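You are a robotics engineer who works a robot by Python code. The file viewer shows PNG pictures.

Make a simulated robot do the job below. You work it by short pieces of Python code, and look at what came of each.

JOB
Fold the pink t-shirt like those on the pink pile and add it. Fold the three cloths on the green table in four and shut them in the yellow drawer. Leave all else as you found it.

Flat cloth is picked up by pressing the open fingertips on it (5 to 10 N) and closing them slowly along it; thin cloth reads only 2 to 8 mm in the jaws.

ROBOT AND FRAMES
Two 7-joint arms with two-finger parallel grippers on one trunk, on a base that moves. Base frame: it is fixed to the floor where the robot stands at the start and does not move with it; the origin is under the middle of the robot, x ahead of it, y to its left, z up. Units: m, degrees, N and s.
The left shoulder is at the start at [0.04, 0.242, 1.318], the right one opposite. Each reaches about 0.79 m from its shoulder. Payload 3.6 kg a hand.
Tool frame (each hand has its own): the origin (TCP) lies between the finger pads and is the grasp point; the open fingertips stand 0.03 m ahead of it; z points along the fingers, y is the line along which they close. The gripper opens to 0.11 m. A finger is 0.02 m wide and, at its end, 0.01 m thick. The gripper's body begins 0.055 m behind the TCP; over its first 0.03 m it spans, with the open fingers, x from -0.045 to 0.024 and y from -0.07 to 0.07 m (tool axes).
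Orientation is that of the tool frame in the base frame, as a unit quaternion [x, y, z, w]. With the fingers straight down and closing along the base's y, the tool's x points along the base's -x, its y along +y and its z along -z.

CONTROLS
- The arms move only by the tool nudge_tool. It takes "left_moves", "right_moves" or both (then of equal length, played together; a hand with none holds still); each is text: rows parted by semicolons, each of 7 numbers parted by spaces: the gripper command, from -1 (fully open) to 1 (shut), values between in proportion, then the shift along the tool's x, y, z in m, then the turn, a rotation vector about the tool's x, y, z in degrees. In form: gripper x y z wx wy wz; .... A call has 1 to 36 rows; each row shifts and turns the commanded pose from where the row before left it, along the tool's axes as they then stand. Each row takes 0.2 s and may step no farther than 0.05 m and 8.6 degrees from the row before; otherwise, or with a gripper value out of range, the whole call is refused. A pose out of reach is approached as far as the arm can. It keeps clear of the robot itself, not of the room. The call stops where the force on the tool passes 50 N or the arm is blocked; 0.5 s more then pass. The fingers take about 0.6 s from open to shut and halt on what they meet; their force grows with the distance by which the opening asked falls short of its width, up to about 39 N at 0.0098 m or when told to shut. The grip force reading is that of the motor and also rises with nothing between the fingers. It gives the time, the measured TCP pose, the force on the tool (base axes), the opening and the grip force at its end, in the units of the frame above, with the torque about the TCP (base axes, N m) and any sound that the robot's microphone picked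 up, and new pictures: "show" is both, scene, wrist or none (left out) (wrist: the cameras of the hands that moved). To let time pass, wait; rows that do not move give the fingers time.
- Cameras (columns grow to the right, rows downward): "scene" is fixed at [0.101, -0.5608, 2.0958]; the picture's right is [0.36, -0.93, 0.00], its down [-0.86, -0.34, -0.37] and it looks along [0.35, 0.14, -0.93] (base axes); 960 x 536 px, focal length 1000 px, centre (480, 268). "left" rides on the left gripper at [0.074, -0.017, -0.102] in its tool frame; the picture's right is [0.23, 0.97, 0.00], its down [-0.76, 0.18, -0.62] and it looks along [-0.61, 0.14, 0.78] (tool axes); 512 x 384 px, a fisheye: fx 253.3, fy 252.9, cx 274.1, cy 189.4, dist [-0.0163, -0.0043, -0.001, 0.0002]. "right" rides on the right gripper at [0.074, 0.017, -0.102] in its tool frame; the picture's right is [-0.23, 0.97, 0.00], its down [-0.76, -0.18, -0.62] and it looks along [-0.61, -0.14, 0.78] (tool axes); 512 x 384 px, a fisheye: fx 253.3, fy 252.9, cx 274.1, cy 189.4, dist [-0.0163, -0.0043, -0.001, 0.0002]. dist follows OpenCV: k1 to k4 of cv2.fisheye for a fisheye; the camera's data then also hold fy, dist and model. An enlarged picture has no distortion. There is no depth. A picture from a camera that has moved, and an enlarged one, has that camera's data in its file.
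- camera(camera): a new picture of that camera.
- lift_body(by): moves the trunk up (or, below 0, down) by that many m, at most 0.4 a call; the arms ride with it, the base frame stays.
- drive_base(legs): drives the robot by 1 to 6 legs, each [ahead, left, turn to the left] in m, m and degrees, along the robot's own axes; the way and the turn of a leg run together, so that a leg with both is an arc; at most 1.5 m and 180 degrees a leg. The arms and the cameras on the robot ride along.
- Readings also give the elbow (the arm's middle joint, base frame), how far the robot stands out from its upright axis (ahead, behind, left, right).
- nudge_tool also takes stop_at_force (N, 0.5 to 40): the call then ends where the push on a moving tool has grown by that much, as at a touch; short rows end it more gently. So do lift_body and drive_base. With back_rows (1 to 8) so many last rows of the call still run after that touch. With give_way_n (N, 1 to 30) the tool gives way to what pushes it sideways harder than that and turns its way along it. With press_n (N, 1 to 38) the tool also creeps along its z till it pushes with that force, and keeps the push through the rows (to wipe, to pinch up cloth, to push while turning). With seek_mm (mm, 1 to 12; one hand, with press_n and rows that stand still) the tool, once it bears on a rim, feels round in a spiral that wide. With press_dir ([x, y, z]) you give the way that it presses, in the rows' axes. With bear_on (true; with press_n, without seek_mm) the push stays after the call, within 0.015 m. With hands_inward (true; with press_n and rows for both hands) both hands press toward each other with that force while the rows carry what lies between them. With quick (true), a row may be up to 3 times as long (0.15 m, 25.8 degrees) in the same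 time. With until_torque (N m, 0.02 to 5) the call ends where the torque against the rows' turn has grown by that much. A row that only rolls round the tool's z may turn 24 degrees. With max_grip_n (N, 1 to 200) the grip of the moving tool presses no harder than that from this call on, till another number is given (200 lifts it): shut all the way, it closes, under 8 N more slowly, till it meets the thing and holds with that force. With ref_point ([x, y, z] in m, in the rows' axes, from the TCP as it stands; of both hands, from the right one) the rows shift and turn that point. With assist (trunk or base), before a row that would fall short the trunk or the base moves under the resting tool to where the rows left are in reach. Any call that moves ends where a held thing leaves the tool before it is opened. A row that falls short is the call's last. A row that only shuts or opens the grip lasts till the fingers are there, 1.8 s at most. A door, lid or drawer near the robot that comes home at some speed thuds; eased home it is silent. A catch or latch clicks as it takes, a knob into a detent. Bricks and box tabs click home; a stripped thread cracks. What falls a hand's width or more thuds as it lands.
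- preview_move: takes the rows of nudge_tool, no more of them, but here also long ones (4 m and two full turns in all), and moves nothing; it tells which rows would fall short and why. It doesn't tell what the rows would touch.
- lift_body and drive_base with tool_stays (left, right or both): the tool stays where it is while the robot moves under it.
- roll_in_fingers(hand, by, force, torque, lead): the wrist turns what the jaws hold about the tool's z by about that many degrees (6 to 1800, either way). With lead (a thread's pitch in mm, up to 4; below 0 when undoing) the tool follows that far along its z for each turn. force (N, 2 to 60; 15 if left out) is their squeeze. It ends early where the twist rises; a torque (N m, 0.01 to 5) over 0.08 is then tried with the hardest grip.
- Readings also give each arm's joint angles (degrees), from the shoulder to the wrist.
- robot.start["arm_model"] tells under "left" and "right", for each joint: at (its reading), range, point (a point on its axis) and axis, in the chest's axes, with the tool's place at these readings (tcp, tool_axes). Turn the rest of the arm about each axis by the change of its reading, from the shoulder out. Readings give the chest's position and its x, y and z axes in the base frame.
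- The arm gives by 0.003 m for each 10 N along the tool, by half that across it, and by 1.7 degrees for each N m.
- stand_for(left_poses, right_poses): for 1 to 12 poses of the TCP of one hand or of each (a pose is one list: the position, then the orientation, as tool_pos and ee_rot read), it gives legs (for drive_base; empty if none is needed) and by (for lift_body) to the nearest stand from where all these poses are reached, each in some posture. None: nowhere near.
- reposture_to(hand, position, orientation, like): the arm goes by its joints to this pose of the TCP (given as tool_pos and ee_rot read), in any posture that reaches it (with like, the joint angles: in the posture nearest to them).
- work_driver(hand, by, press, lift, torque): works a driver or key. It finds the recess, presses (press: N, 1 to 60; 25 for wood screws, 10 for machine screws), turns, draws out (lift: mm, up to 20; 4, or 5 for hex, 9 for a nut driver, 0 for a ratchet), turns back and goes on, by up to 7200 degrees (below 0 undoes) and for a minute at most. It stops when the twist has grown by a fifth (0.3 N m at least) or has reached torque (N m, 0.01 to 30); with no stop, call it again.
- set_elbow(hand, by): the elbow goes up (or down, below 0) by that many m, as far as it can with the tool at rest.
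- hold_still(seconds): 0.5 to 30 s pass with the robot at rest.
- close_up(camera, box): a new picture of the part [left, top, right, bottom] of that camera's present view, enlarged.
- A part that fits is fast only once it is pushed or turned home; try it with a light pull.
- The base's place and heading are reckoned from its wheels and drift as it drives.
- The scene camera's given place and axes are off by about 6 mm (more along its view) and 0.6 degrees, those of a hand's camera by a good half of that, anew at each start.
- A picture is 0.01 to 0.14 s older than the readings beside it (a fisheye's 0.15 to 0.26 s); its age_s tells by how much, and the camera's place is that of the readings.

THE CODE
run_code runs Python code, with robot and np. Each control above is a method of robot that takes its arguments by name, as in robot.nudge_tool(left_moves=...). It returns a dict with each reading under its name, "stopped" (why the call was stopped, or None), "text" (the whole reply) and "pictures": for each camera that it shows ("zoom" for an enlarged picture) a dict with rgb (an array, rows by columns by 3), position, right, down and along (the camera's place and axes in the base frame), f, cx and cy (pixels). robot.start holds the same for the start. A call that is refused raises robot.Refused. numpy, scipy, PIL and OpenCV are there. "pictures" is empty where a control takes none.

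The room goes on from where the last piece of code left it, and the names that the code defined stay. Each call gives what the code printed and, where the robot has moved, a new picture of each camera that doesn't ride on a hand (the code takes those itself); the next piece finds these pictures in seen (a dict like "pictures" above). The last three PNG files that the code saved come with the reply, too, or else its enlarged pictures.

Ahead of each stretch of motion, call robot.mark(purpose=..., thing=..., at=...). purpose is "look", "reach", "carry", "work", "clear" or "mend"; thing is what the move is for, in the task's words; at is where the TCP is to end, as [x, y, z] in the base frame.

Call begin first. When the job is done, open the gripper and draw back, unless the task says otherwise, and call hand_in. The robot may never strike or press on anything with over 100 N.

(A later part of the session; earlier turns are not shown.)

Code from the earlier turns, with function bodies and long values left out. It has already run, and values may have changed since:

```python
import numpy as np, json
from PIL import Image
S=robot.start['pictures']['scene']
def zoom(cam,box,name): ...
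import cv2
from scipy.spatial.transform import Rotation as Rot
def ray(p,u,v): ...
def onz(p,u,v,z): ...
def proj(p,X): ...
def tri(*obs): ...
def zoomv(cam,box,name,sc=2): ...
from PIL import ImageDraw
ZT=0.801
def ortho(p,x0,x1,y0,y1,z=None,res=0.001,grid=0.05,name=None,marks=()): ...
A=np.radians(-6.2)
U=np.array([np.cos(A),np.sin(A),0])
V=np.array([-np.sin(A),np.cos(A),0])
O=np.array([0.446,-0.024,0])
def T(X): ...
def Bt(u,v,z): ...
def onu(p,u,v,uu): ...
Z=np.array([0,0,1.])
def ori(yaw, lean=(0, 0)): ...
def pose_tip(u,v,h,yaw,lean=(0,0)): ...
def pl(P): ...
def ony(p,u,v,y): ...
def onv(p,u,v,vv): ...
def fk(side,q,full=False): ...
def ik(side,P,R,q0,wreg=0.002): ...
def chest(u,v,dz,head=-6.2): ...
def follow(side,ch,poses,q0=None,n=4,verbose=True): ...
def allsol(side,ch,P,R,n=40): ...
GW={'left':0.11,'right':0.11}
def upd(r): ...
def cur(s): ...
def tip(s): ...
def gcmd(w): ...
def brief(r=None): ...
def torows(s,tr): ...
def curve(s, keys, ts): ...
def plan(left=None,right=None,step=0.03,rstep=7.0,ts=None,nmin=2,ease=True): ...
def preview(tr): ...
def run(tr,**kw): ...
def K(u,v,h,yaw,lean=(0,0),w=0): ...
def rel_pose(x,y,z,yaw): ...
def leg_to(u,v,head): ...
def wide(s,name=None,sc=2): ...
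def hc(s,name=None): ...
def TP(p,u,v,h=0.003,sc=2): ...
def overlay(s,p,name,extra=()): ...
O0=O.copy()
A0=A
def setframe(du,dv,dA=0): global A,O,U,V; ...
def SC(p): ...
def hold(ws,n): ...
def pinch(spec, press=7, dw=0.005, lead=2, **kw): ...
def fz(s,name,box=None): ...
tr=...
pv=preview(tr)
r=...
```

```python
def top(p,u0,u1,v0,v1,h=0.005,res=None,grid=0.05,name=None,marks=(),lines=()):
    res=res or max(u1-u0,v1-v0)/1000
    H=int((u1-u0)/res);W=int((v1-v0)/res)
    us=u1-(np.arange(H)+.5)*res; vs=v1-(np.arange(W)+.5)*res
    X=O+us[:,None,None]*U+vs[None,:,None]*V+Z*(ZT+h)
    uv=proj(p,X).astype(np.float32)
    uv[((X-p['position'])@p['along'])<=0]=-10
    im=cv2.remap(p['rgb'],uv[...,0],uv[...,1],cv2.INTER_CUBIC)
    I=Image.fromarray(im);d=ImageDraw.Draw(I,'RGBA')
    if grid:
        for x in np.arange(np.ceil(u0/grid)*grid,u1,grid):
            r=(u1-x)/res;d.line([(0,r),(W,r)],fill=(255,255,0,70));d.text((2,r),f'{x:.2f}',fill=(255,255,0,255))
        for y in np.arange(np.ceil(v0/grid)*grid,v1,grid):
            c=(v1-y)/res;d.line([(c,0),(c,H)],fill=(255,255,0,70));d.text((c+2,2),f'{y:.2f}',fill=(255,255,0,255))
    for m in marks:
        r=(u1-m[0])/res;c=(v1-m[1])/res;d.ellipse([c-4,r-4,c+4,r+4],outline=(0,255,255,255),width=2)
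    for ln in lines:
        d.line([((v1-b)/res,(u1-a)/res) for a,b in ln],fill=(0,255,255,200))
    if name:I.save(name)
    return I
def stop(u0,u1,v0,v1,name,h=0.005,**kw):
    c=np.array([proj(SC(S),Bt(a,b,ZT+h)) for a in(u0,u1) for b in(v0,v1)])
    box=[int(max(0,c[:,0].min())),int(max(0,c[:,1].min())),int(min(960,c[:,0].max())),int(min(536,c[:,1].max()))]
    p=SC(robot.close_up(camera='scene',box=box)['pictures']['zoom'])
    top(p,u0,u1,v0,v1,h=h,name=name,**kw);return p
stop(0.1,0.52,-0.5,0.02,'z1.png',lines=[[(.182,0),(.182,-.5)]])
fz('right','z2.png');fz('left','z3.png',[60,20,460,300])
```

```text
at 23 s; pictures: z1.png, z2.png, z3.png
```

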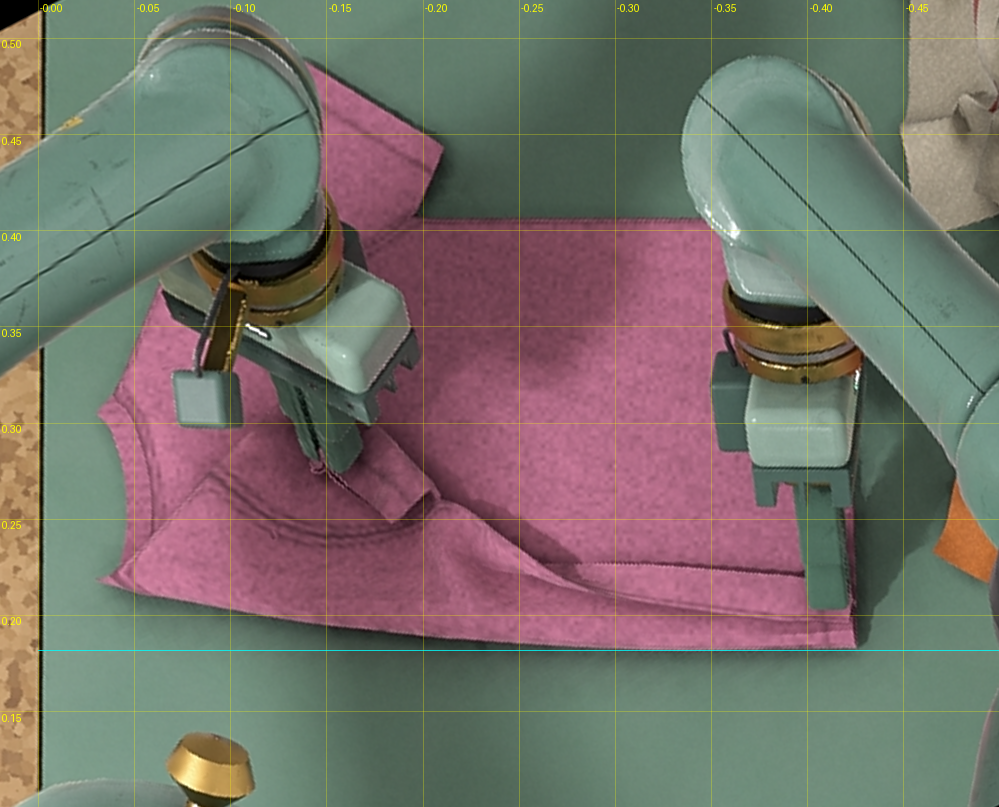

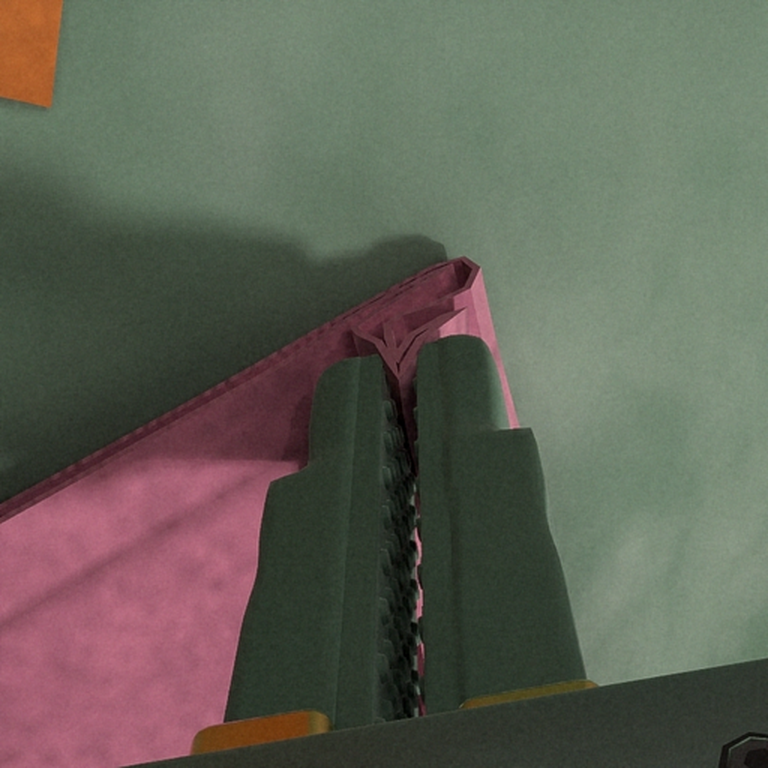

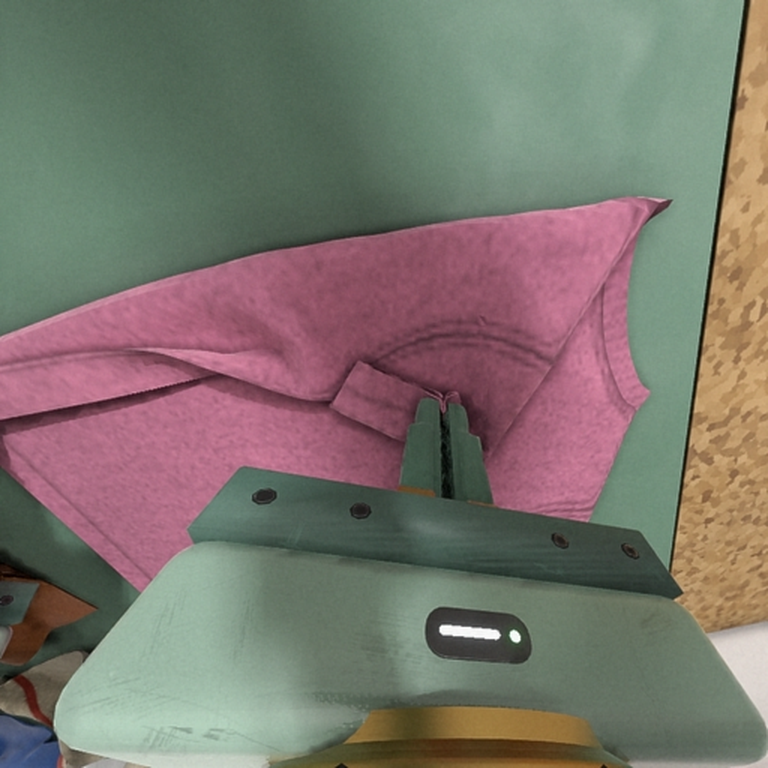

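```python
tr=plan(left=[K(.274,-.136,.011,-28,(14,-7))],right=[K(.217,-.414,.019,90,(37,0))],step=0.008)
r=run(tr);brief(r)
stop(0.1,0.52,-0.5,0.02,'z1.png',lines=[[(.182,0),(.182,-.5)]])
fz('right','z2.png');fz('left','z3.png',[60,20,460,300])
```

```text
left tip [ 0.275 -0.136  0.012] w 0.0031 gf 39.1 F [0.3, -0.6, 0.8] q [83.8, 11.6, -96.3, 55.2, 123.2, -108.5, 51.5] elb [0.112 0.012 1.106]
right tip [ 0.217 -0.414  0.02 ] w 0.0034 gf 38.9 F [0.0, 0.2, -0.4] q [80.4, 12.5, -94.2, 44.9, 150.1, -129.3, -10.0] elb [ 0.107 -0.545  1.089]
t 23.7 base [0.1675, -0.2648, -6.0] chest [0.2206, -0.2705, 1.1896]
at 24 s; pictures: scene, z1.png, z2.png, z3.png
```

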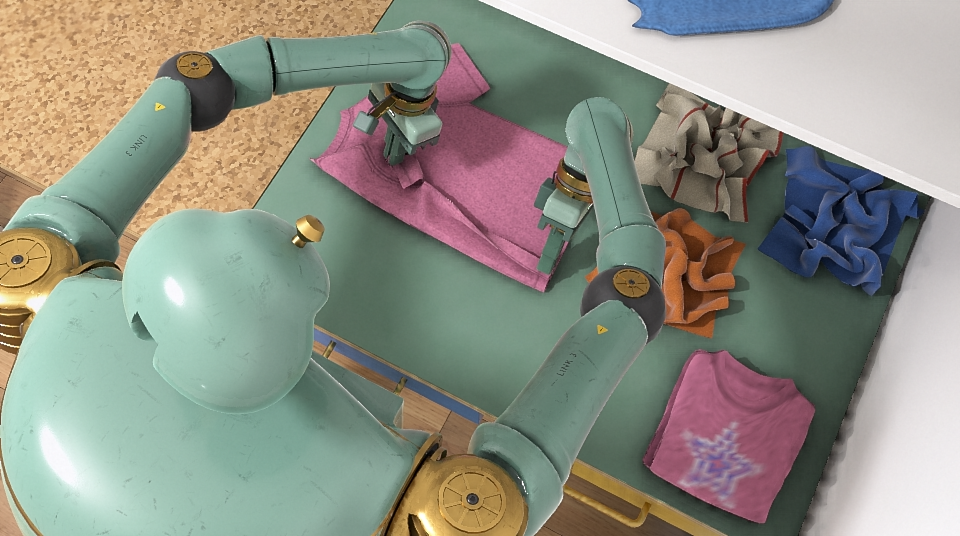

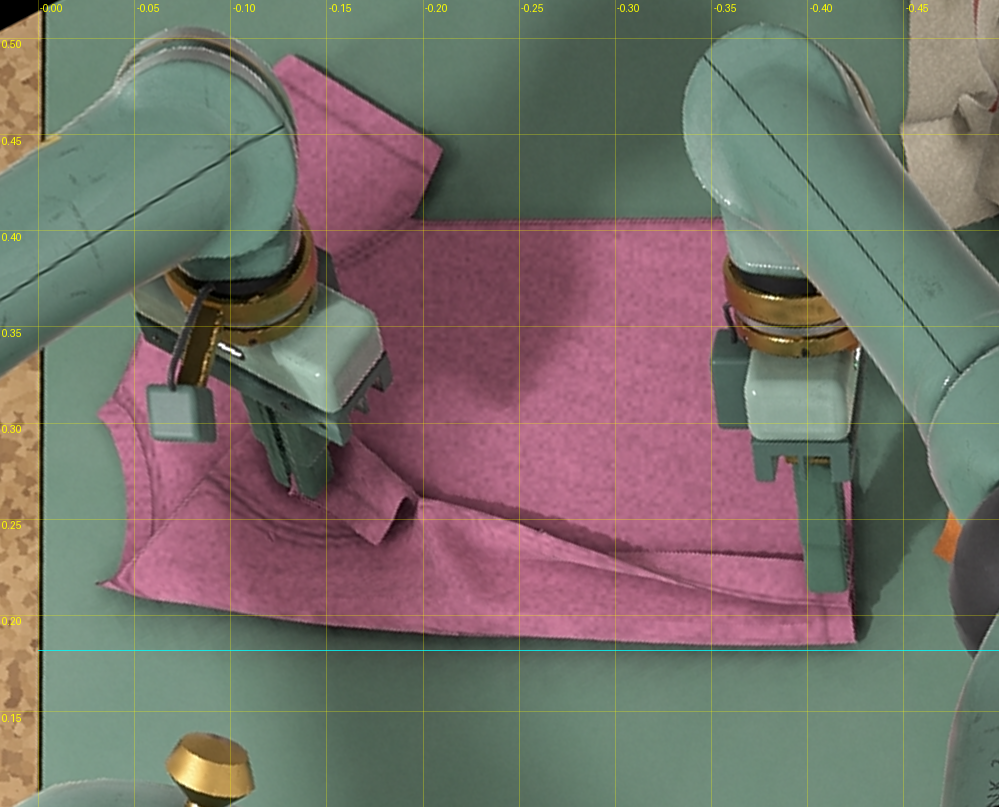

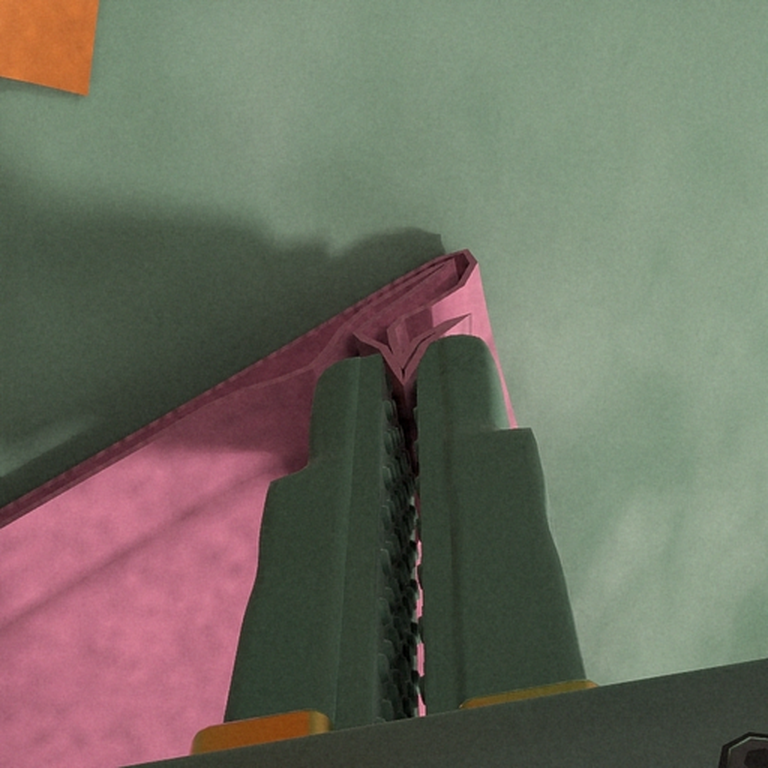

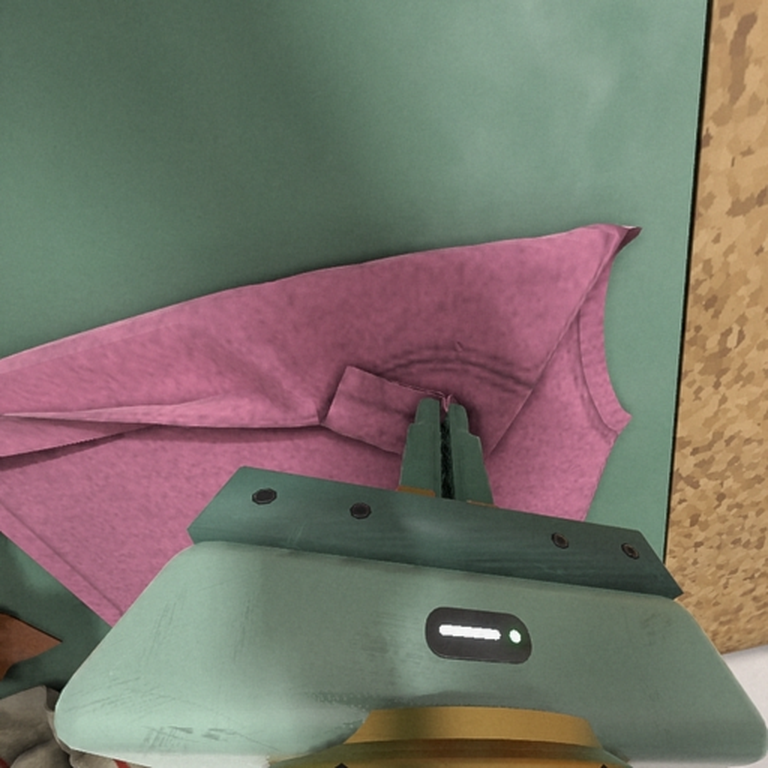

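```python
robot.mark(purpose='mend',thing='pink t-shirt',at=Bt(.11,-.14,.90).tolist())
tr=plan(left=[K(.235,-.138,.07,-18,(8,-3)),K(.172,-.14,.105,-2,(0,0)),K(.11,-.142,.07,12,(0,0))],step=0.022)
r=run(tr);brief(r)
stop(0.02,0.52,-0.5,0.02,'z1.png',lines=[[(.182,0),(.182,-.5)]])
wl=wide('left','z2.png')
```

```text
left tip [ 0.11  -0.142  0.07 ] w 0.0031 gf 39.0 F [0.1, -0.5, -0.4] q [95.2, 35.5, -106.2, 123.5, 105.0, -91.1, 128.8] elb [0.08  0.137 1.164]
right tip [ 0.217 -0.414  0.02 ] w 0.0034 gf 39.5 F [-0.2, 0.5, -0.2] q [80.4, 12.5, -94.2, 45.0, 150.0, -129.2, -10.0] elb [ 0.107 -0.545  1.089]
t 26.7 base [0.1675, -0.2648, -6.0] chest [0.2205, -0.2707, 1.1896]
at 27 s; pictures: scene, z1.png, z2.png
```

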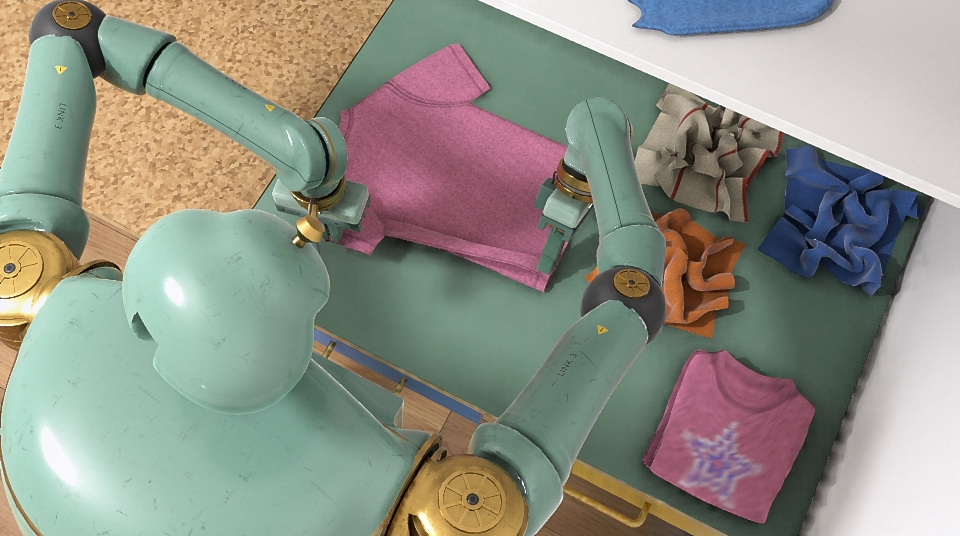

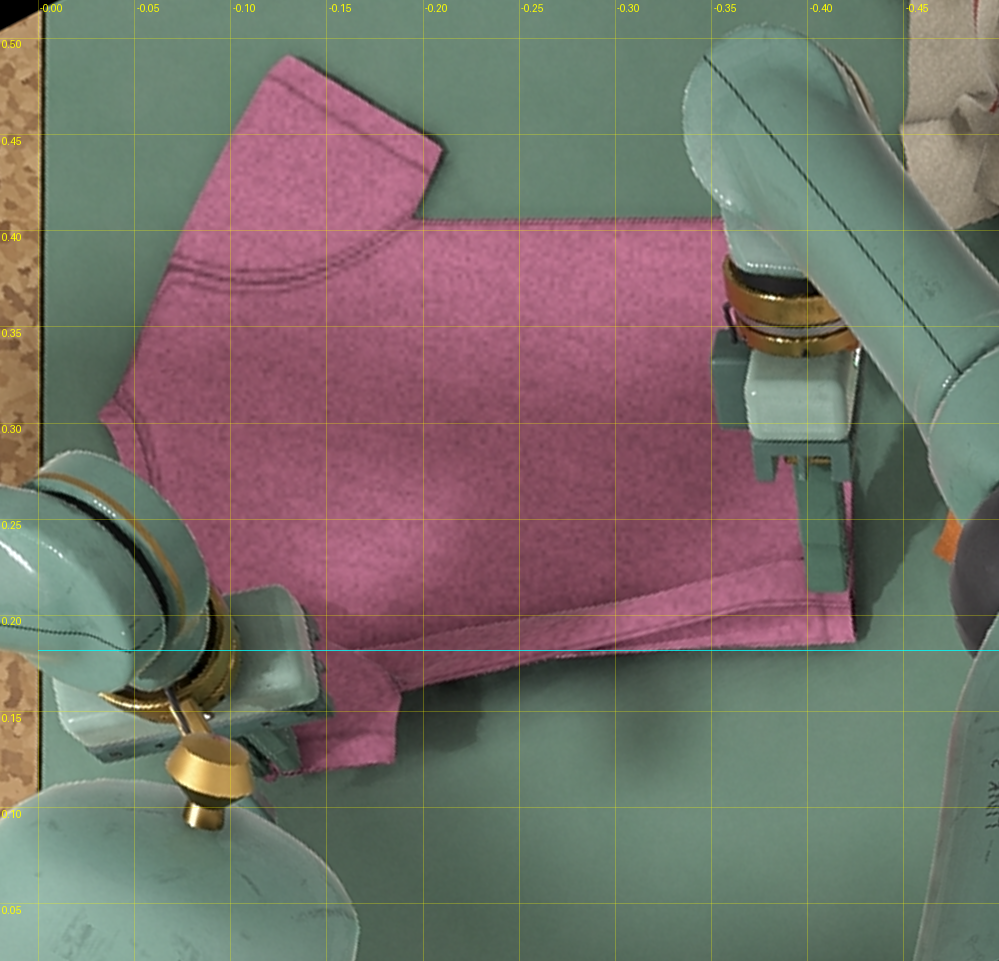

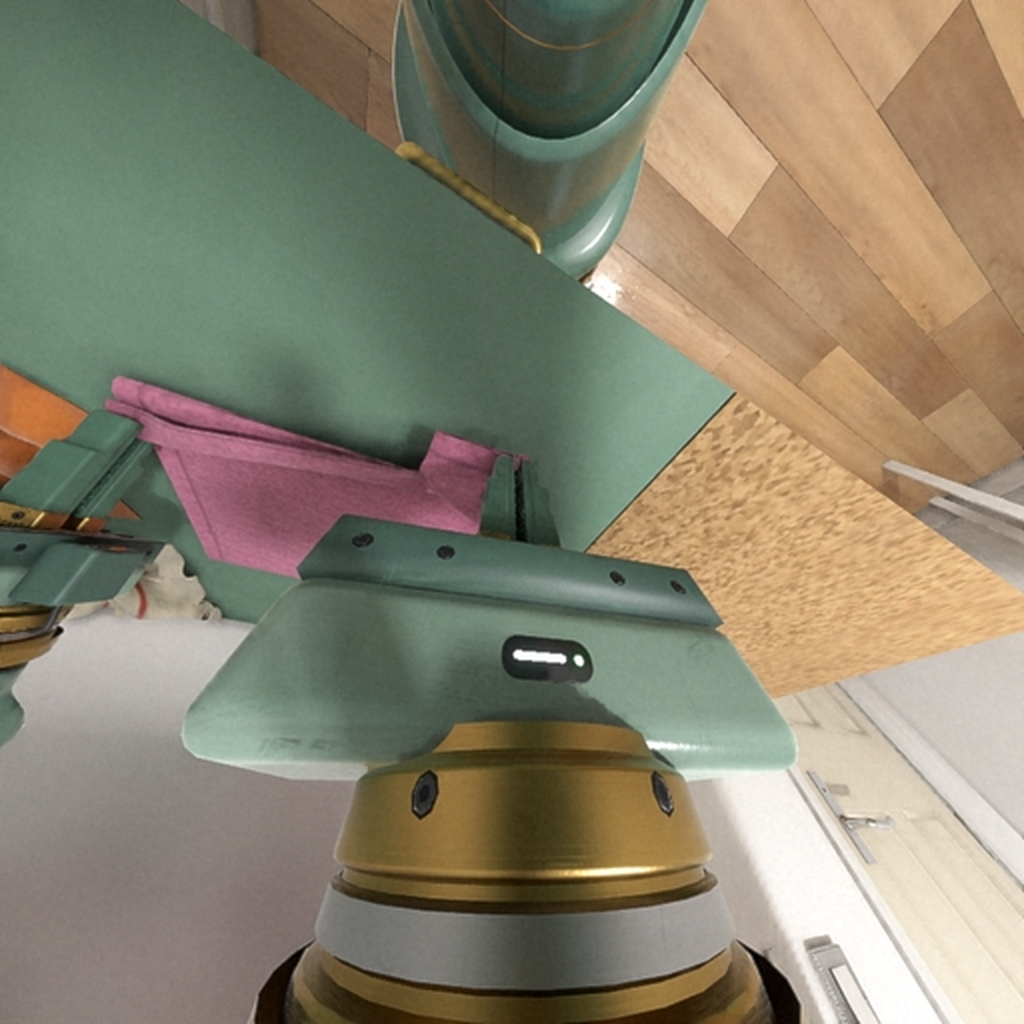

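```python
robot.mark(purpose='work',thing='pink t-shirt',at=Bt(.27,-.137,.845).tolist())
tr=plan(left=[K(.16,-.138,.066,0,(3,0)),K(.21,-.137,.052,-12,(8,-3)),K(.262,-.137,.018,-22,(14,-6))],step=0.016)
r=run(tr);brief(r)
stop(0.1,0.52,-0.5,0.02,'z1.png',lines=[[(.182,0),(.182,-.5)]])
fz('left','z3.png',[60,20,460,300])
```

```text
left tip [ 0.262 -0.137  0.018] w 0.0031 gf 39.1 F [-0.3, -0.1, 0.2] q [85.1, 14.8, -97.8, 62.2, 124.0, -106.7, 60.4] elb [0.111 0.03  1.113]
right tip [ 0.217 -0.414  0.02 ] w 0.0034 gf 39.1 F [-0.1, 0.1, -0.3] q [80.3, 12.4, -94.2, 44.7, 149.9, -129.2, -10.2] elb [ 0.106 -0.544  1.09 ]
t 29.6 base [0.1675, -0.2648, -6.0] chest [0.2205, -0.2708, 1.1903]
at 30 s; pictures: scene, z1.png, z3.png
```

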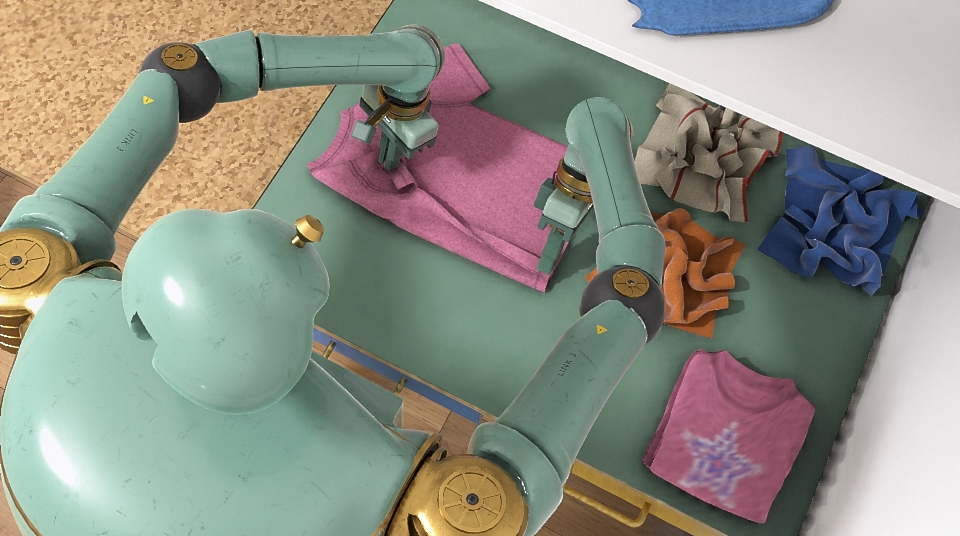

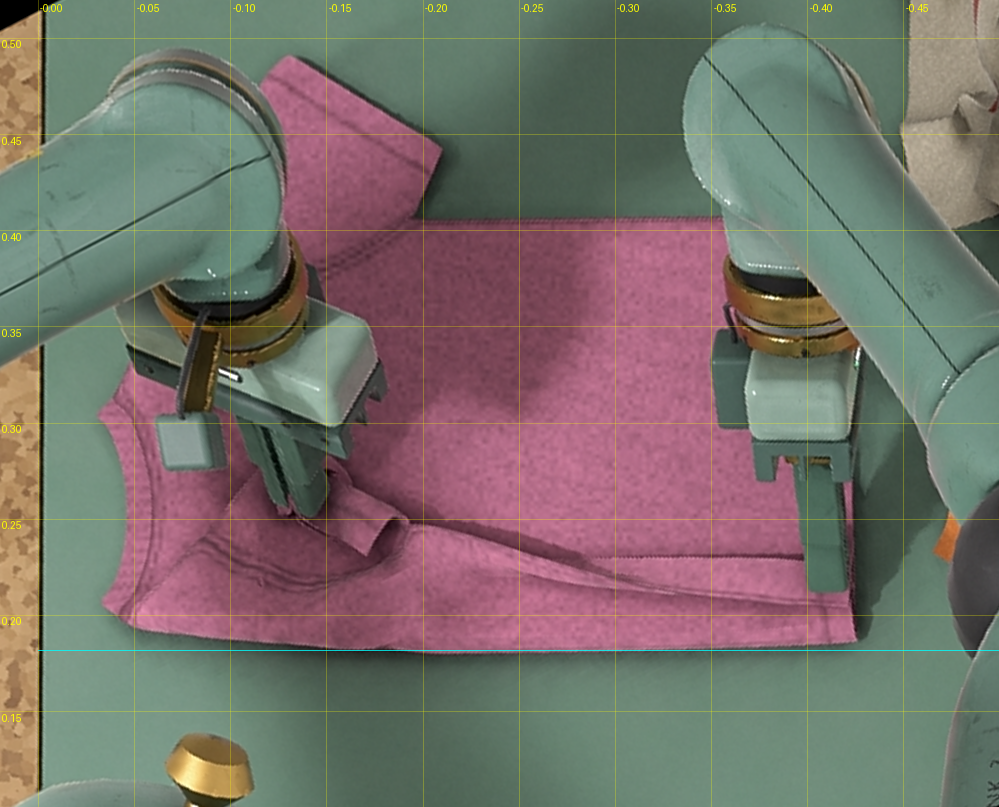

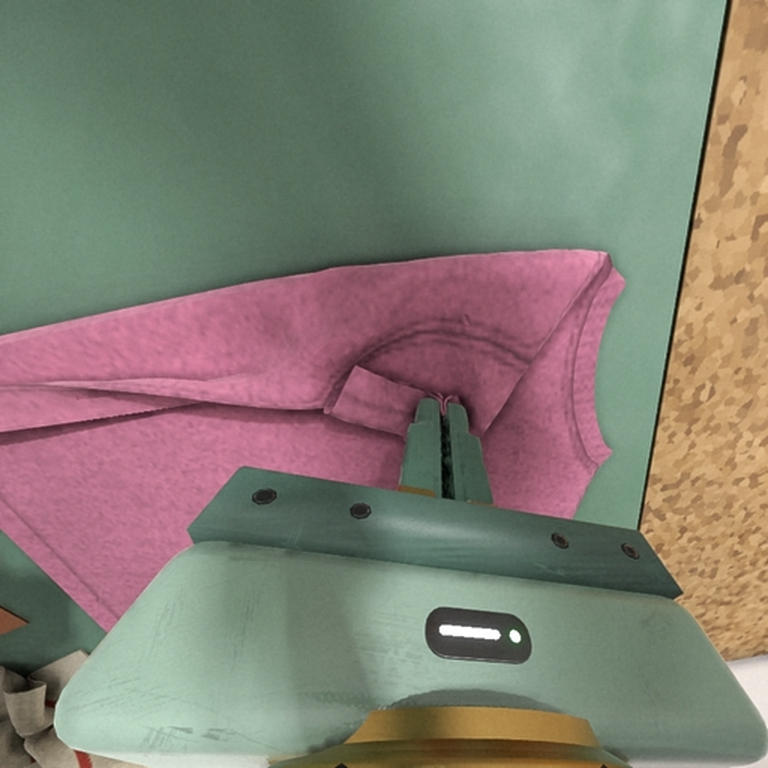

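```python
robot.mark(purpose='clear',thing='pink t-shirt',at=Bt(.30,-.14,.90).tolist())
tr=plan(left=[K(.264,-.137,.018,-22,(13,-6),w=.03),K(.278,-.138,.028,-24,(8,-3),w=.035),K(.30,-.14,.075,-28,(-8,4),w=.035)],
        right=[K(.229,-.414,.017,90,(35,0),w=.016),K(.255,-.414,.022,90,(25,0),w=.024),K(.28,-.412,.075,90,(3,0),w=.028)],step=0.012,rstep=5)
r=run(tr);brief(r)
stop(0.1,0.52,-0.5,0.02,'z1.png',lines=[[(.182,0),(.182,-.5)]])
wl=wide('left','z2.png');wr=wide('right','z3.png')
```

```text
left tip [ 0.3   -0.14   0.075] w 0.035 gf 0.0 F [-0.2, -0.2, -0.3] q [87.4, 28.8, -91.0, 86.2, 102.7, -90.0, 57.2] elb [0.093 0.103 1.133]
right tip [ 0.28  -0.412  0.074] w 0.0274 gf 0.0 F [-0.1, 0.1, -0.1] q [86.9, 27.4, -89.2, 79.8, 115.7, -103.5, -5.1] elb [ 0.097 -0.623  1.131]
t 32.7 base [0.1675, -0.2648, -6.0] chest [0.2205, -0.2707, 1.1903]
at 33 s; pictures: scene, z1.png, z2.png, z3.png
```

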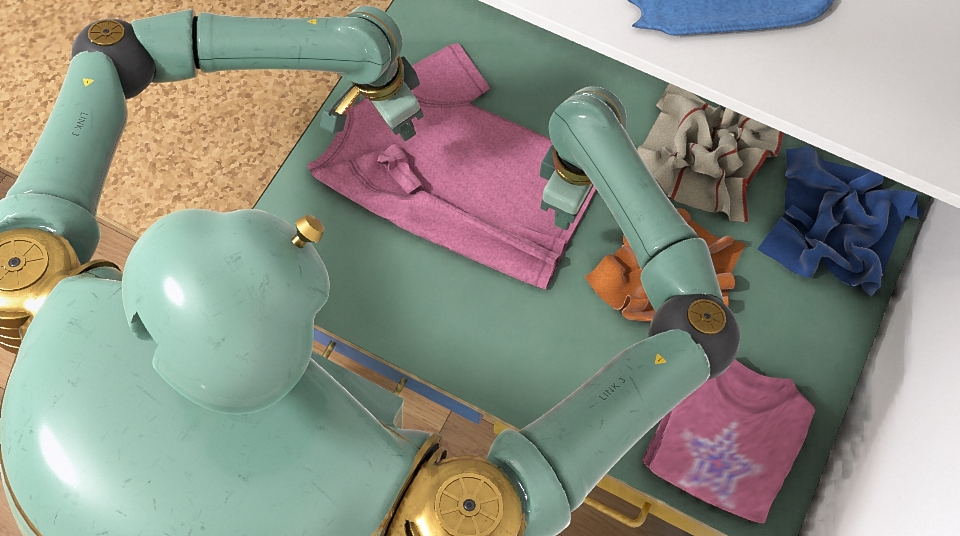

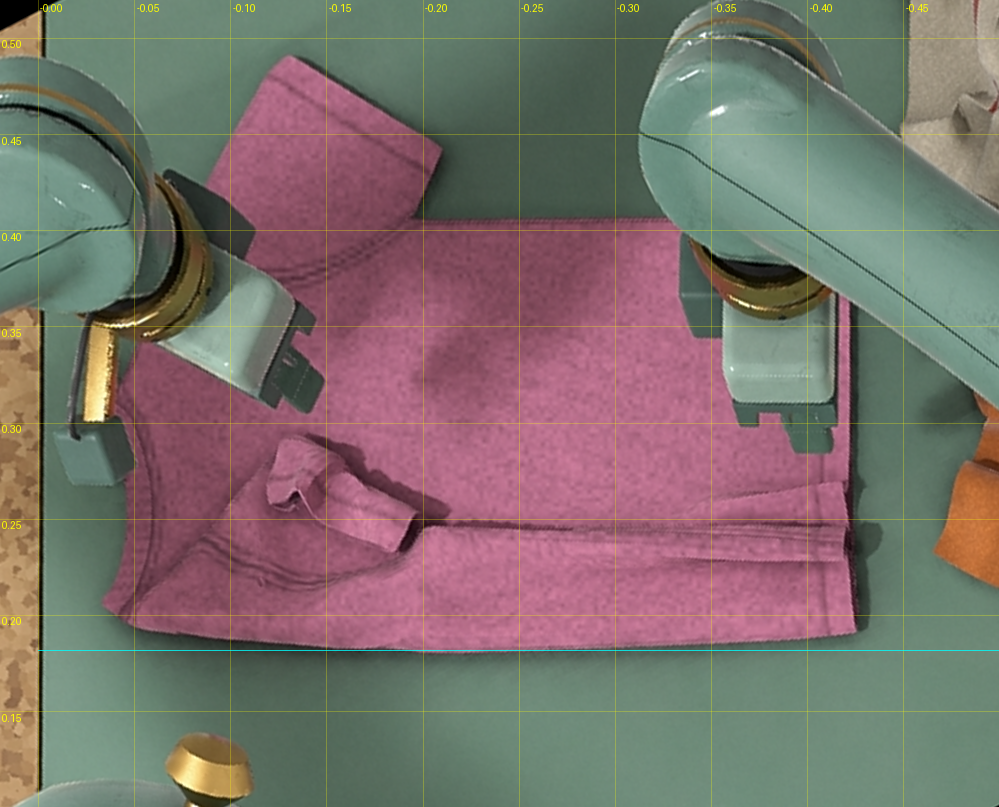

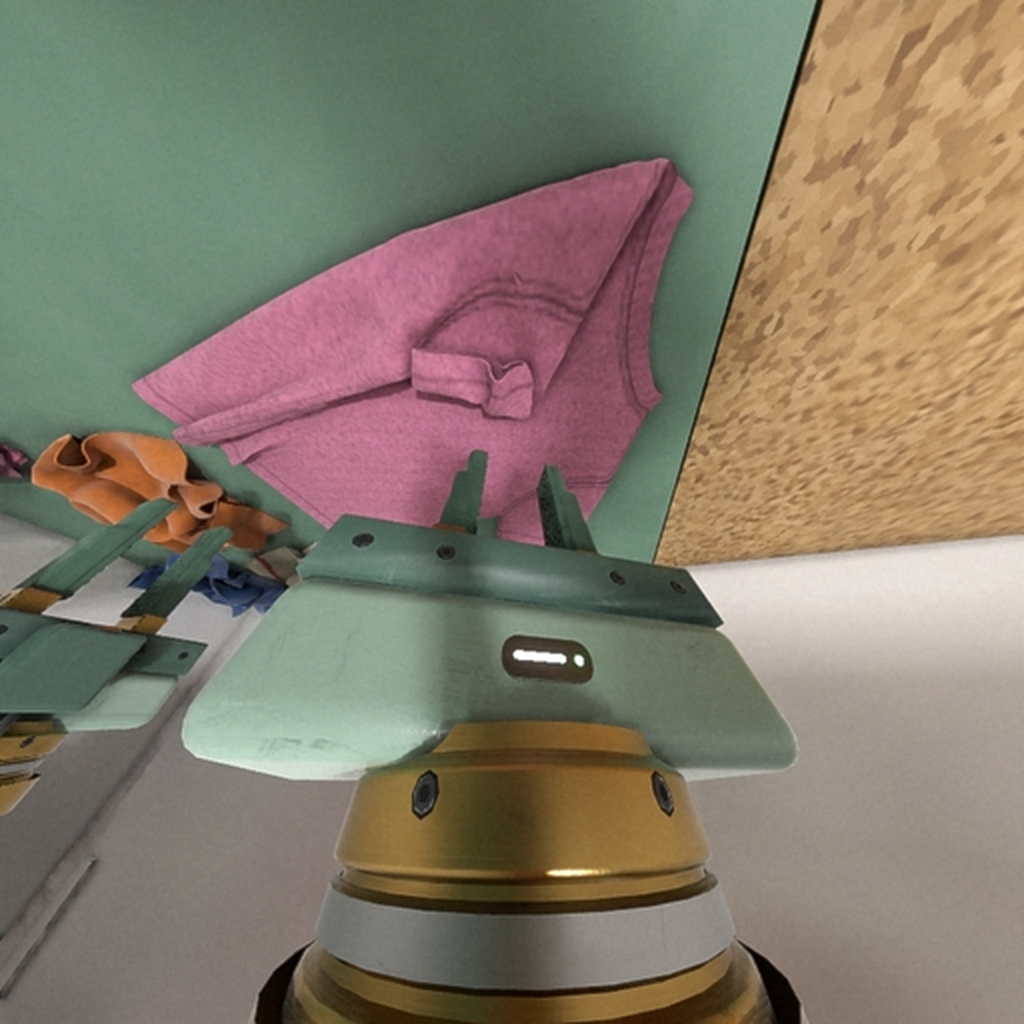

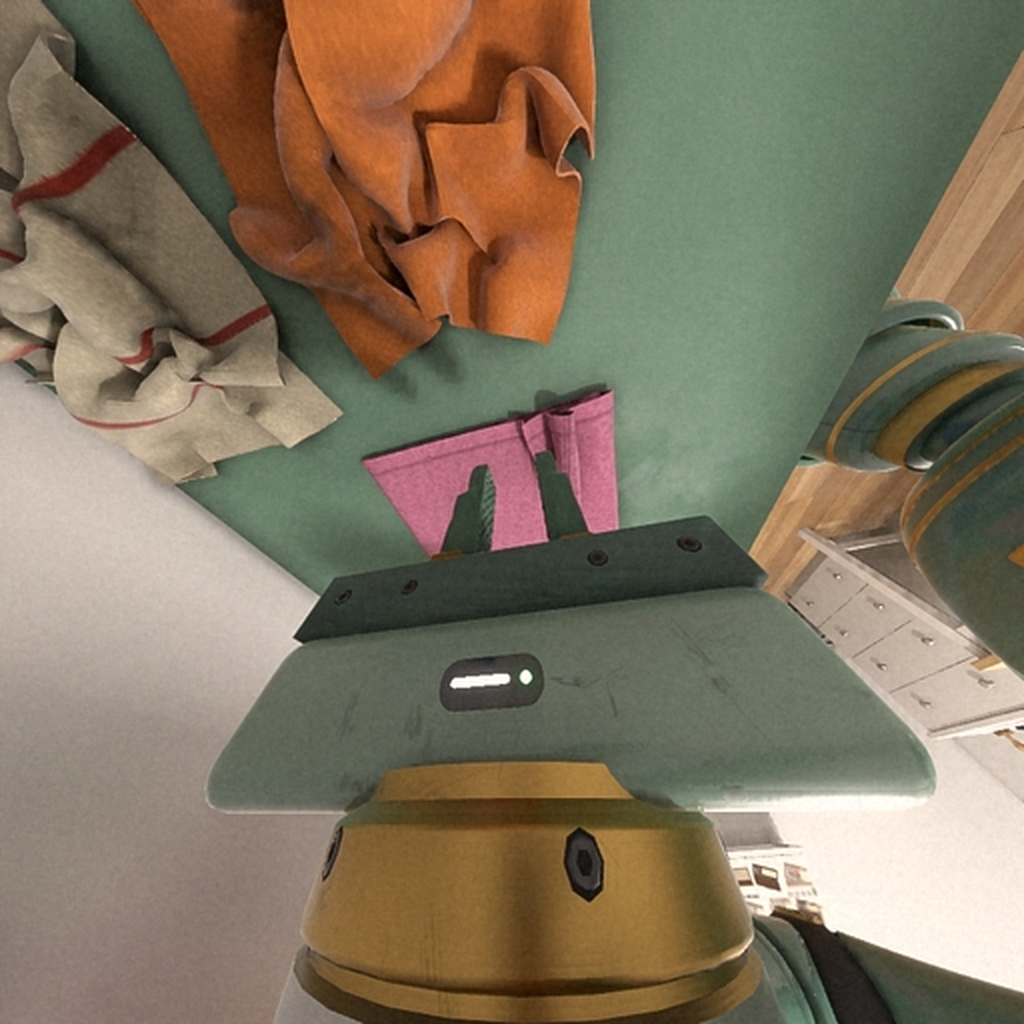

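```python
fz('right','z1.png',[240,50,400,170]);fz('left','z2.png',[150,20,340,130])
p=robot.close_up(camera='scene',box=[490,200,610,300])['pictures']['zoom'];Image.fromarray(p['rgb']).save('z3.png')
```

```text
at 33 s; pictures: z1.png, z2.png, z3.png
```

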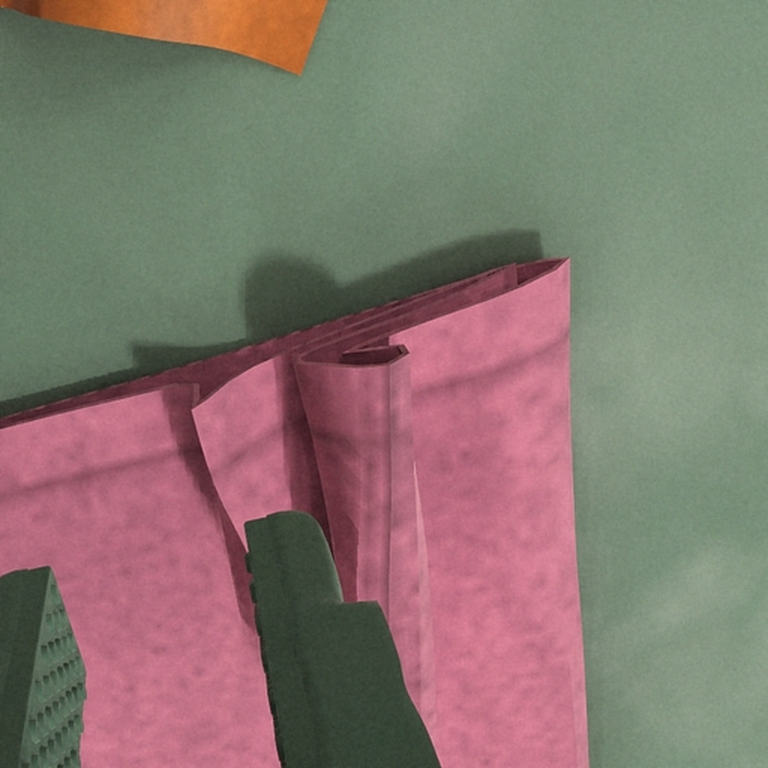

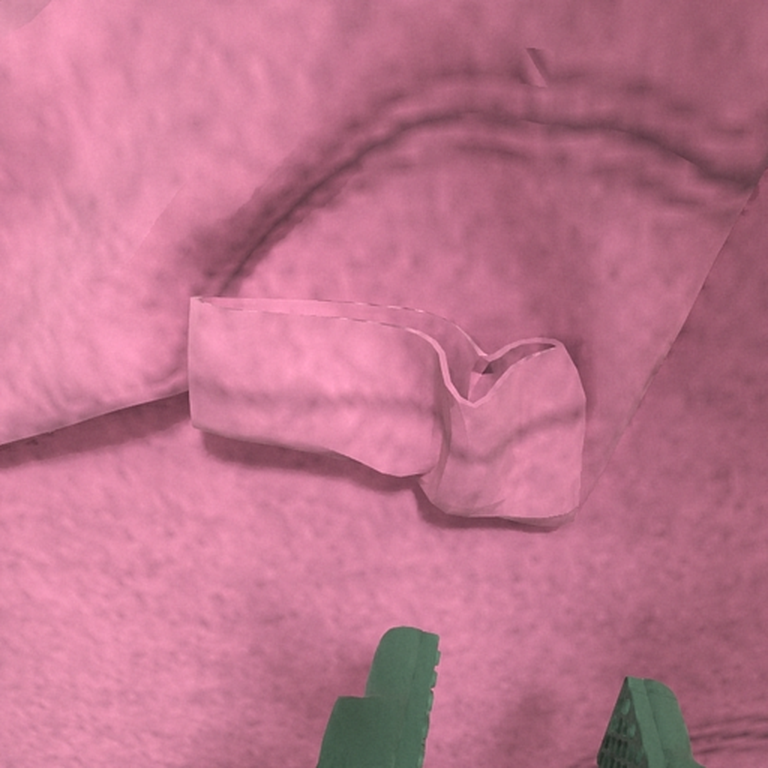

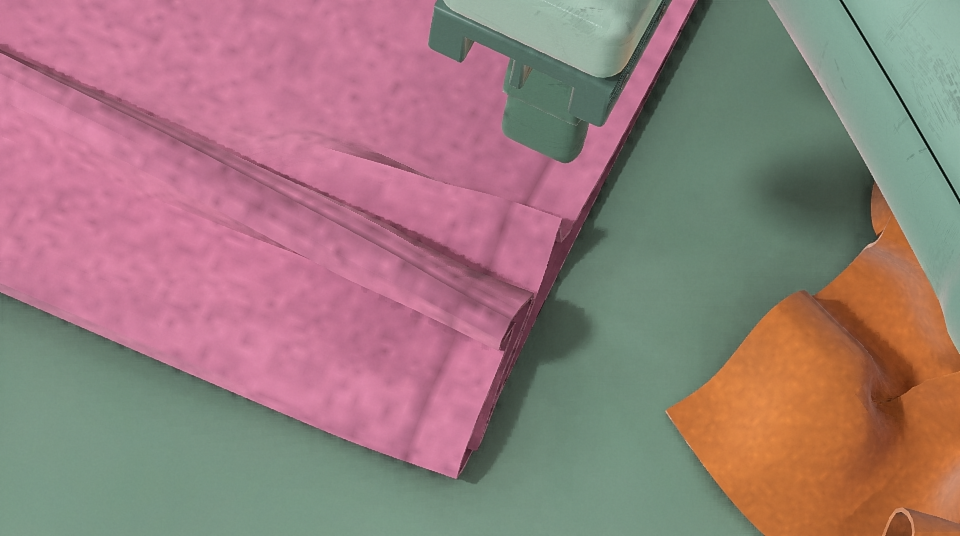

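```python
def KC(u,v,h,yaw,tilt=0,w=0,roll=0):
    # pose by the fingertips' lower corner; tilt>0 leans the hand's top toward its camera side
    R=ori(yaw)@Rot.from_euler('y',-tilt,degrees=True).as_matrix()@Rot.from_euler('x',roll,degrees=True).as_matrix()
    x=0.01*np.clip(tilt/8,-1,1)
    return Bt(u,v,ZT+h)-R@np.array([x,0,0.03]),R,w
k=KC(.4,-.4,0,0,30);print(k[1].round(2))
robot.mark(purpose='reach',thing='pink t-shirt',at=Bt(.46,-.14,.86).tolist())
r=upd(robot.drive_base(legs=[[0.055,0,0]]));brief(r)
tr=plan(left=[KC(.468,-.142,.04,-31,30,w=.028)],right=[KC(.394,-.400,.04,0,30,w=.028)],step=0.03)
pv=preview(tr)
if 'every row is in reach' in pv['text']:
    r=run(tr);brief(r)
    cl=fz('left','z1.png',[130,30,410,260]);cr=fz('right','z2.png',[130,30,410,260])
```

```text
[[-0.86  0.11  0.5 ]
 [ 0.09  0.99 -0.05]
 [-0.5   0.   -0.87]]
left tip [ 0.357 -0.14   0.075] w 0.035 gf 0.1 F [0.2, -0.2, -0.5] q [87.4, 28.9, -91.0, 86.3, 102.7, -90.0, 57.3] elb [0.149 0.103 1.133]
right tip [ 0.337 -0.413  0.074] w 0.0274 gf 0.1 F [0.0, -0.3, 0.1] q [86.9, 27.4, -89.2, 79.7, 115.8, -103.6, -5.1] elb [ 0.152 -0.623  1.131]
t 34.0 base [0.2202, -0.2702, -6.1] chest [0.2774, -0.277, 1.1903]
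every row is in reach
left tip [ 0.474 -0.146  0.046] w 0.0291 gf 0.0 F [-0.4, -0.3, -0.2] q [77.7, 23.7, -82.1, 65.1, 82.6, -60.9, 29.8] elb [0.147 0.076 1.088]
right tip [ 0.402 -0.4    0.046] w 0.0274 gf 0.0 F [0.0, 0.1, 0.3] q [78.0, 30.2, -88.9, 91.0, 67.2, -81.2, 92.5] elb [ 0.133 -0.637  1.091]
t 37.5 base [0.2197, -0.2702, -6.1] chest [0.2757, -0.2769, 1.1909]
at 37 s; pictures: scene, z1.png, z2.png
```

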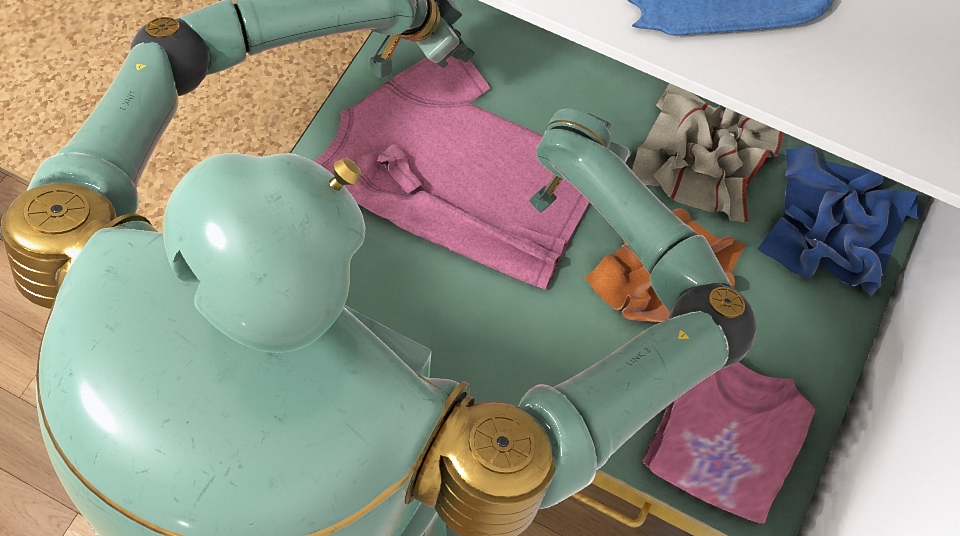

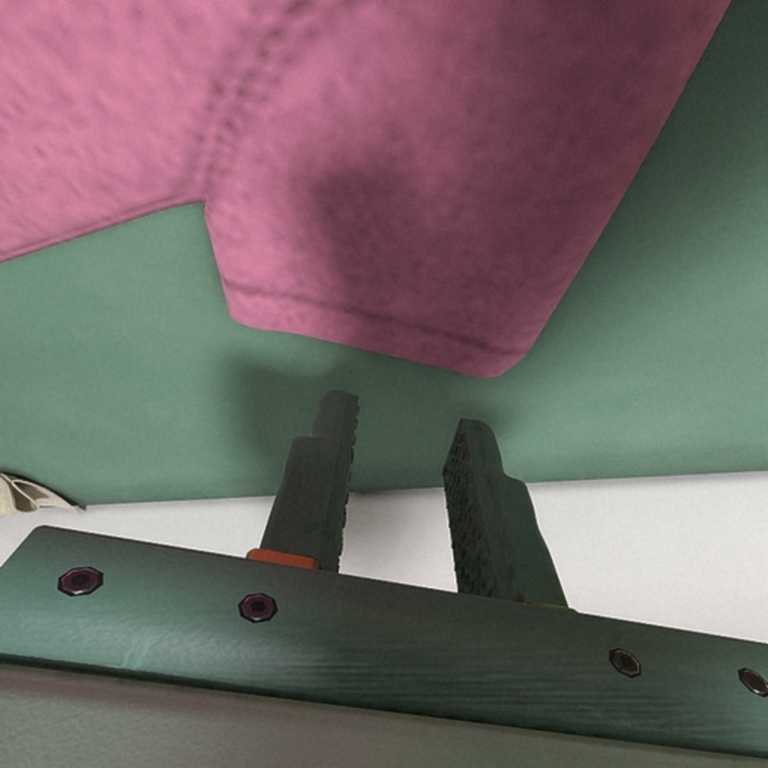

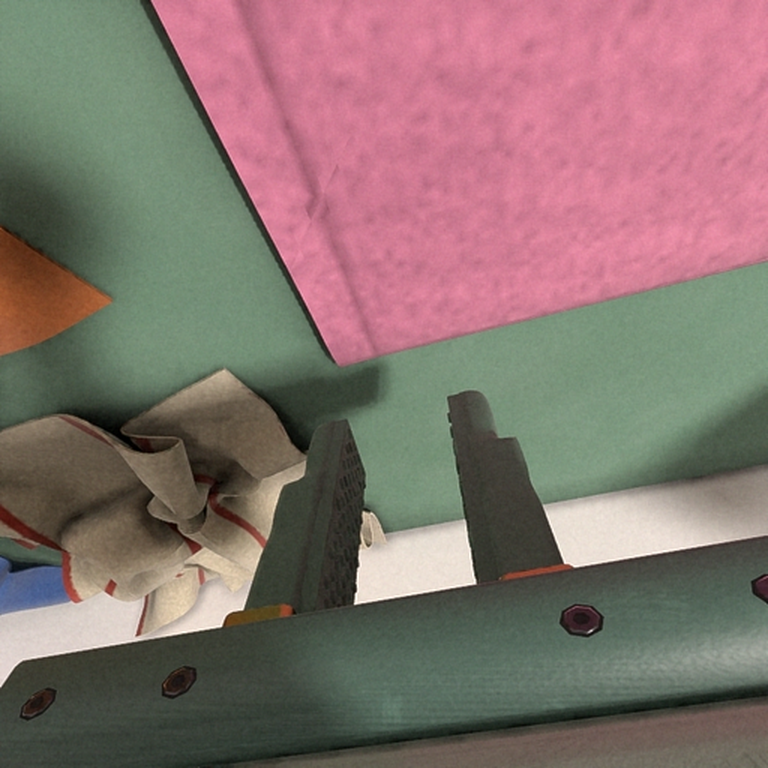

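```python
CORR={'left':(11/2000,-25/2000),'right':(17/2000,-20/2000)}
def fix(s,p):
    q=dict(p);a,b=CORR[s]
    q['position']=np.array(p['position'])-0.6*0.15*(a*p['right']+b*p['down'])
    q['cx']=p['cx']+0.4*a*p['f'];q['cy']=p['cy']+0.4*b*p['f'];return q
cl=fix('left',cl);cr=fix('right',cr)
for n,uv in dict(cuffF2=(500,377),cuffF1=(232,320),pitF=(205,201),top=(730,3),top2=(528,353)).items(): print('L',n,TP(cl,*uv,sc=1.5))
for n,uv in dict(hemF=(338,364),side=(765,263),hem=(153,3)).items(): print('R',n,TP(cr,*uv,sc=1.5))
_fz=fz;_wide=wide
def fz(s,name,box=None): return fix(s,_fz(s,name,box))
def wide(s,name=None): return fix(s,_wide(s,name))
```

```text
L cuffF2 [ 0.507 -0.124]
L cuffF1 [ 0.46  -0.208]
L pitF [ 0.421 -0.188]
L top [ 0.414 -0.07 ]
L top2 [ 0.496 -0.113]
R hemF [ 0.414 -0.42 ]
R side [ 0.412 -0.281]
R hem [ 0.314 -0.421]
at 37 s; pictures: none, as the robot has not moved
```

```python
def pdir(t): return [float(np.sin(np.radians(t))),0.,float(np.cos(np.radians(t)))]
tr=plan(left=[KC(.484,-.137,.007,-30,30,w=.028)],right=[KC(.401,-.401,.007,0,30,w=.028)],step=0.015)
r=run(tr)
r=run(hold({'left':.028,'right':.028},3),press_n=7,press_dir=pdir(30));brief(r)
cl=fz('left','z1.png');cr=fz('right','z2.png')
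```

```text
left tip [ 0.491 -0.142  0.009] w 0.028 gf 0.1 F [-0.8, 0.0, 7.4] q [74.6, 17.8, -80.2, 51.1, 84.0, -55.7, 18.9] elb [0.15  0.045 1.071]
right tip [ 0.409 -0.401  0.007] w 0.0274 gf 0.1 F [-0.7, -0.7, 7.0] q [74.1, 27.8, -89.4, 84.4, 61.8, -75.1, 89.3] elb [ 0.131 -0.626  1.07 ]
t 40.0 base [0.2236, -0.2711, -6.3] chest [0.2738, -0.2764, 1.1914]
at 40 s; pictures: scene, z1.png, z2.png
```

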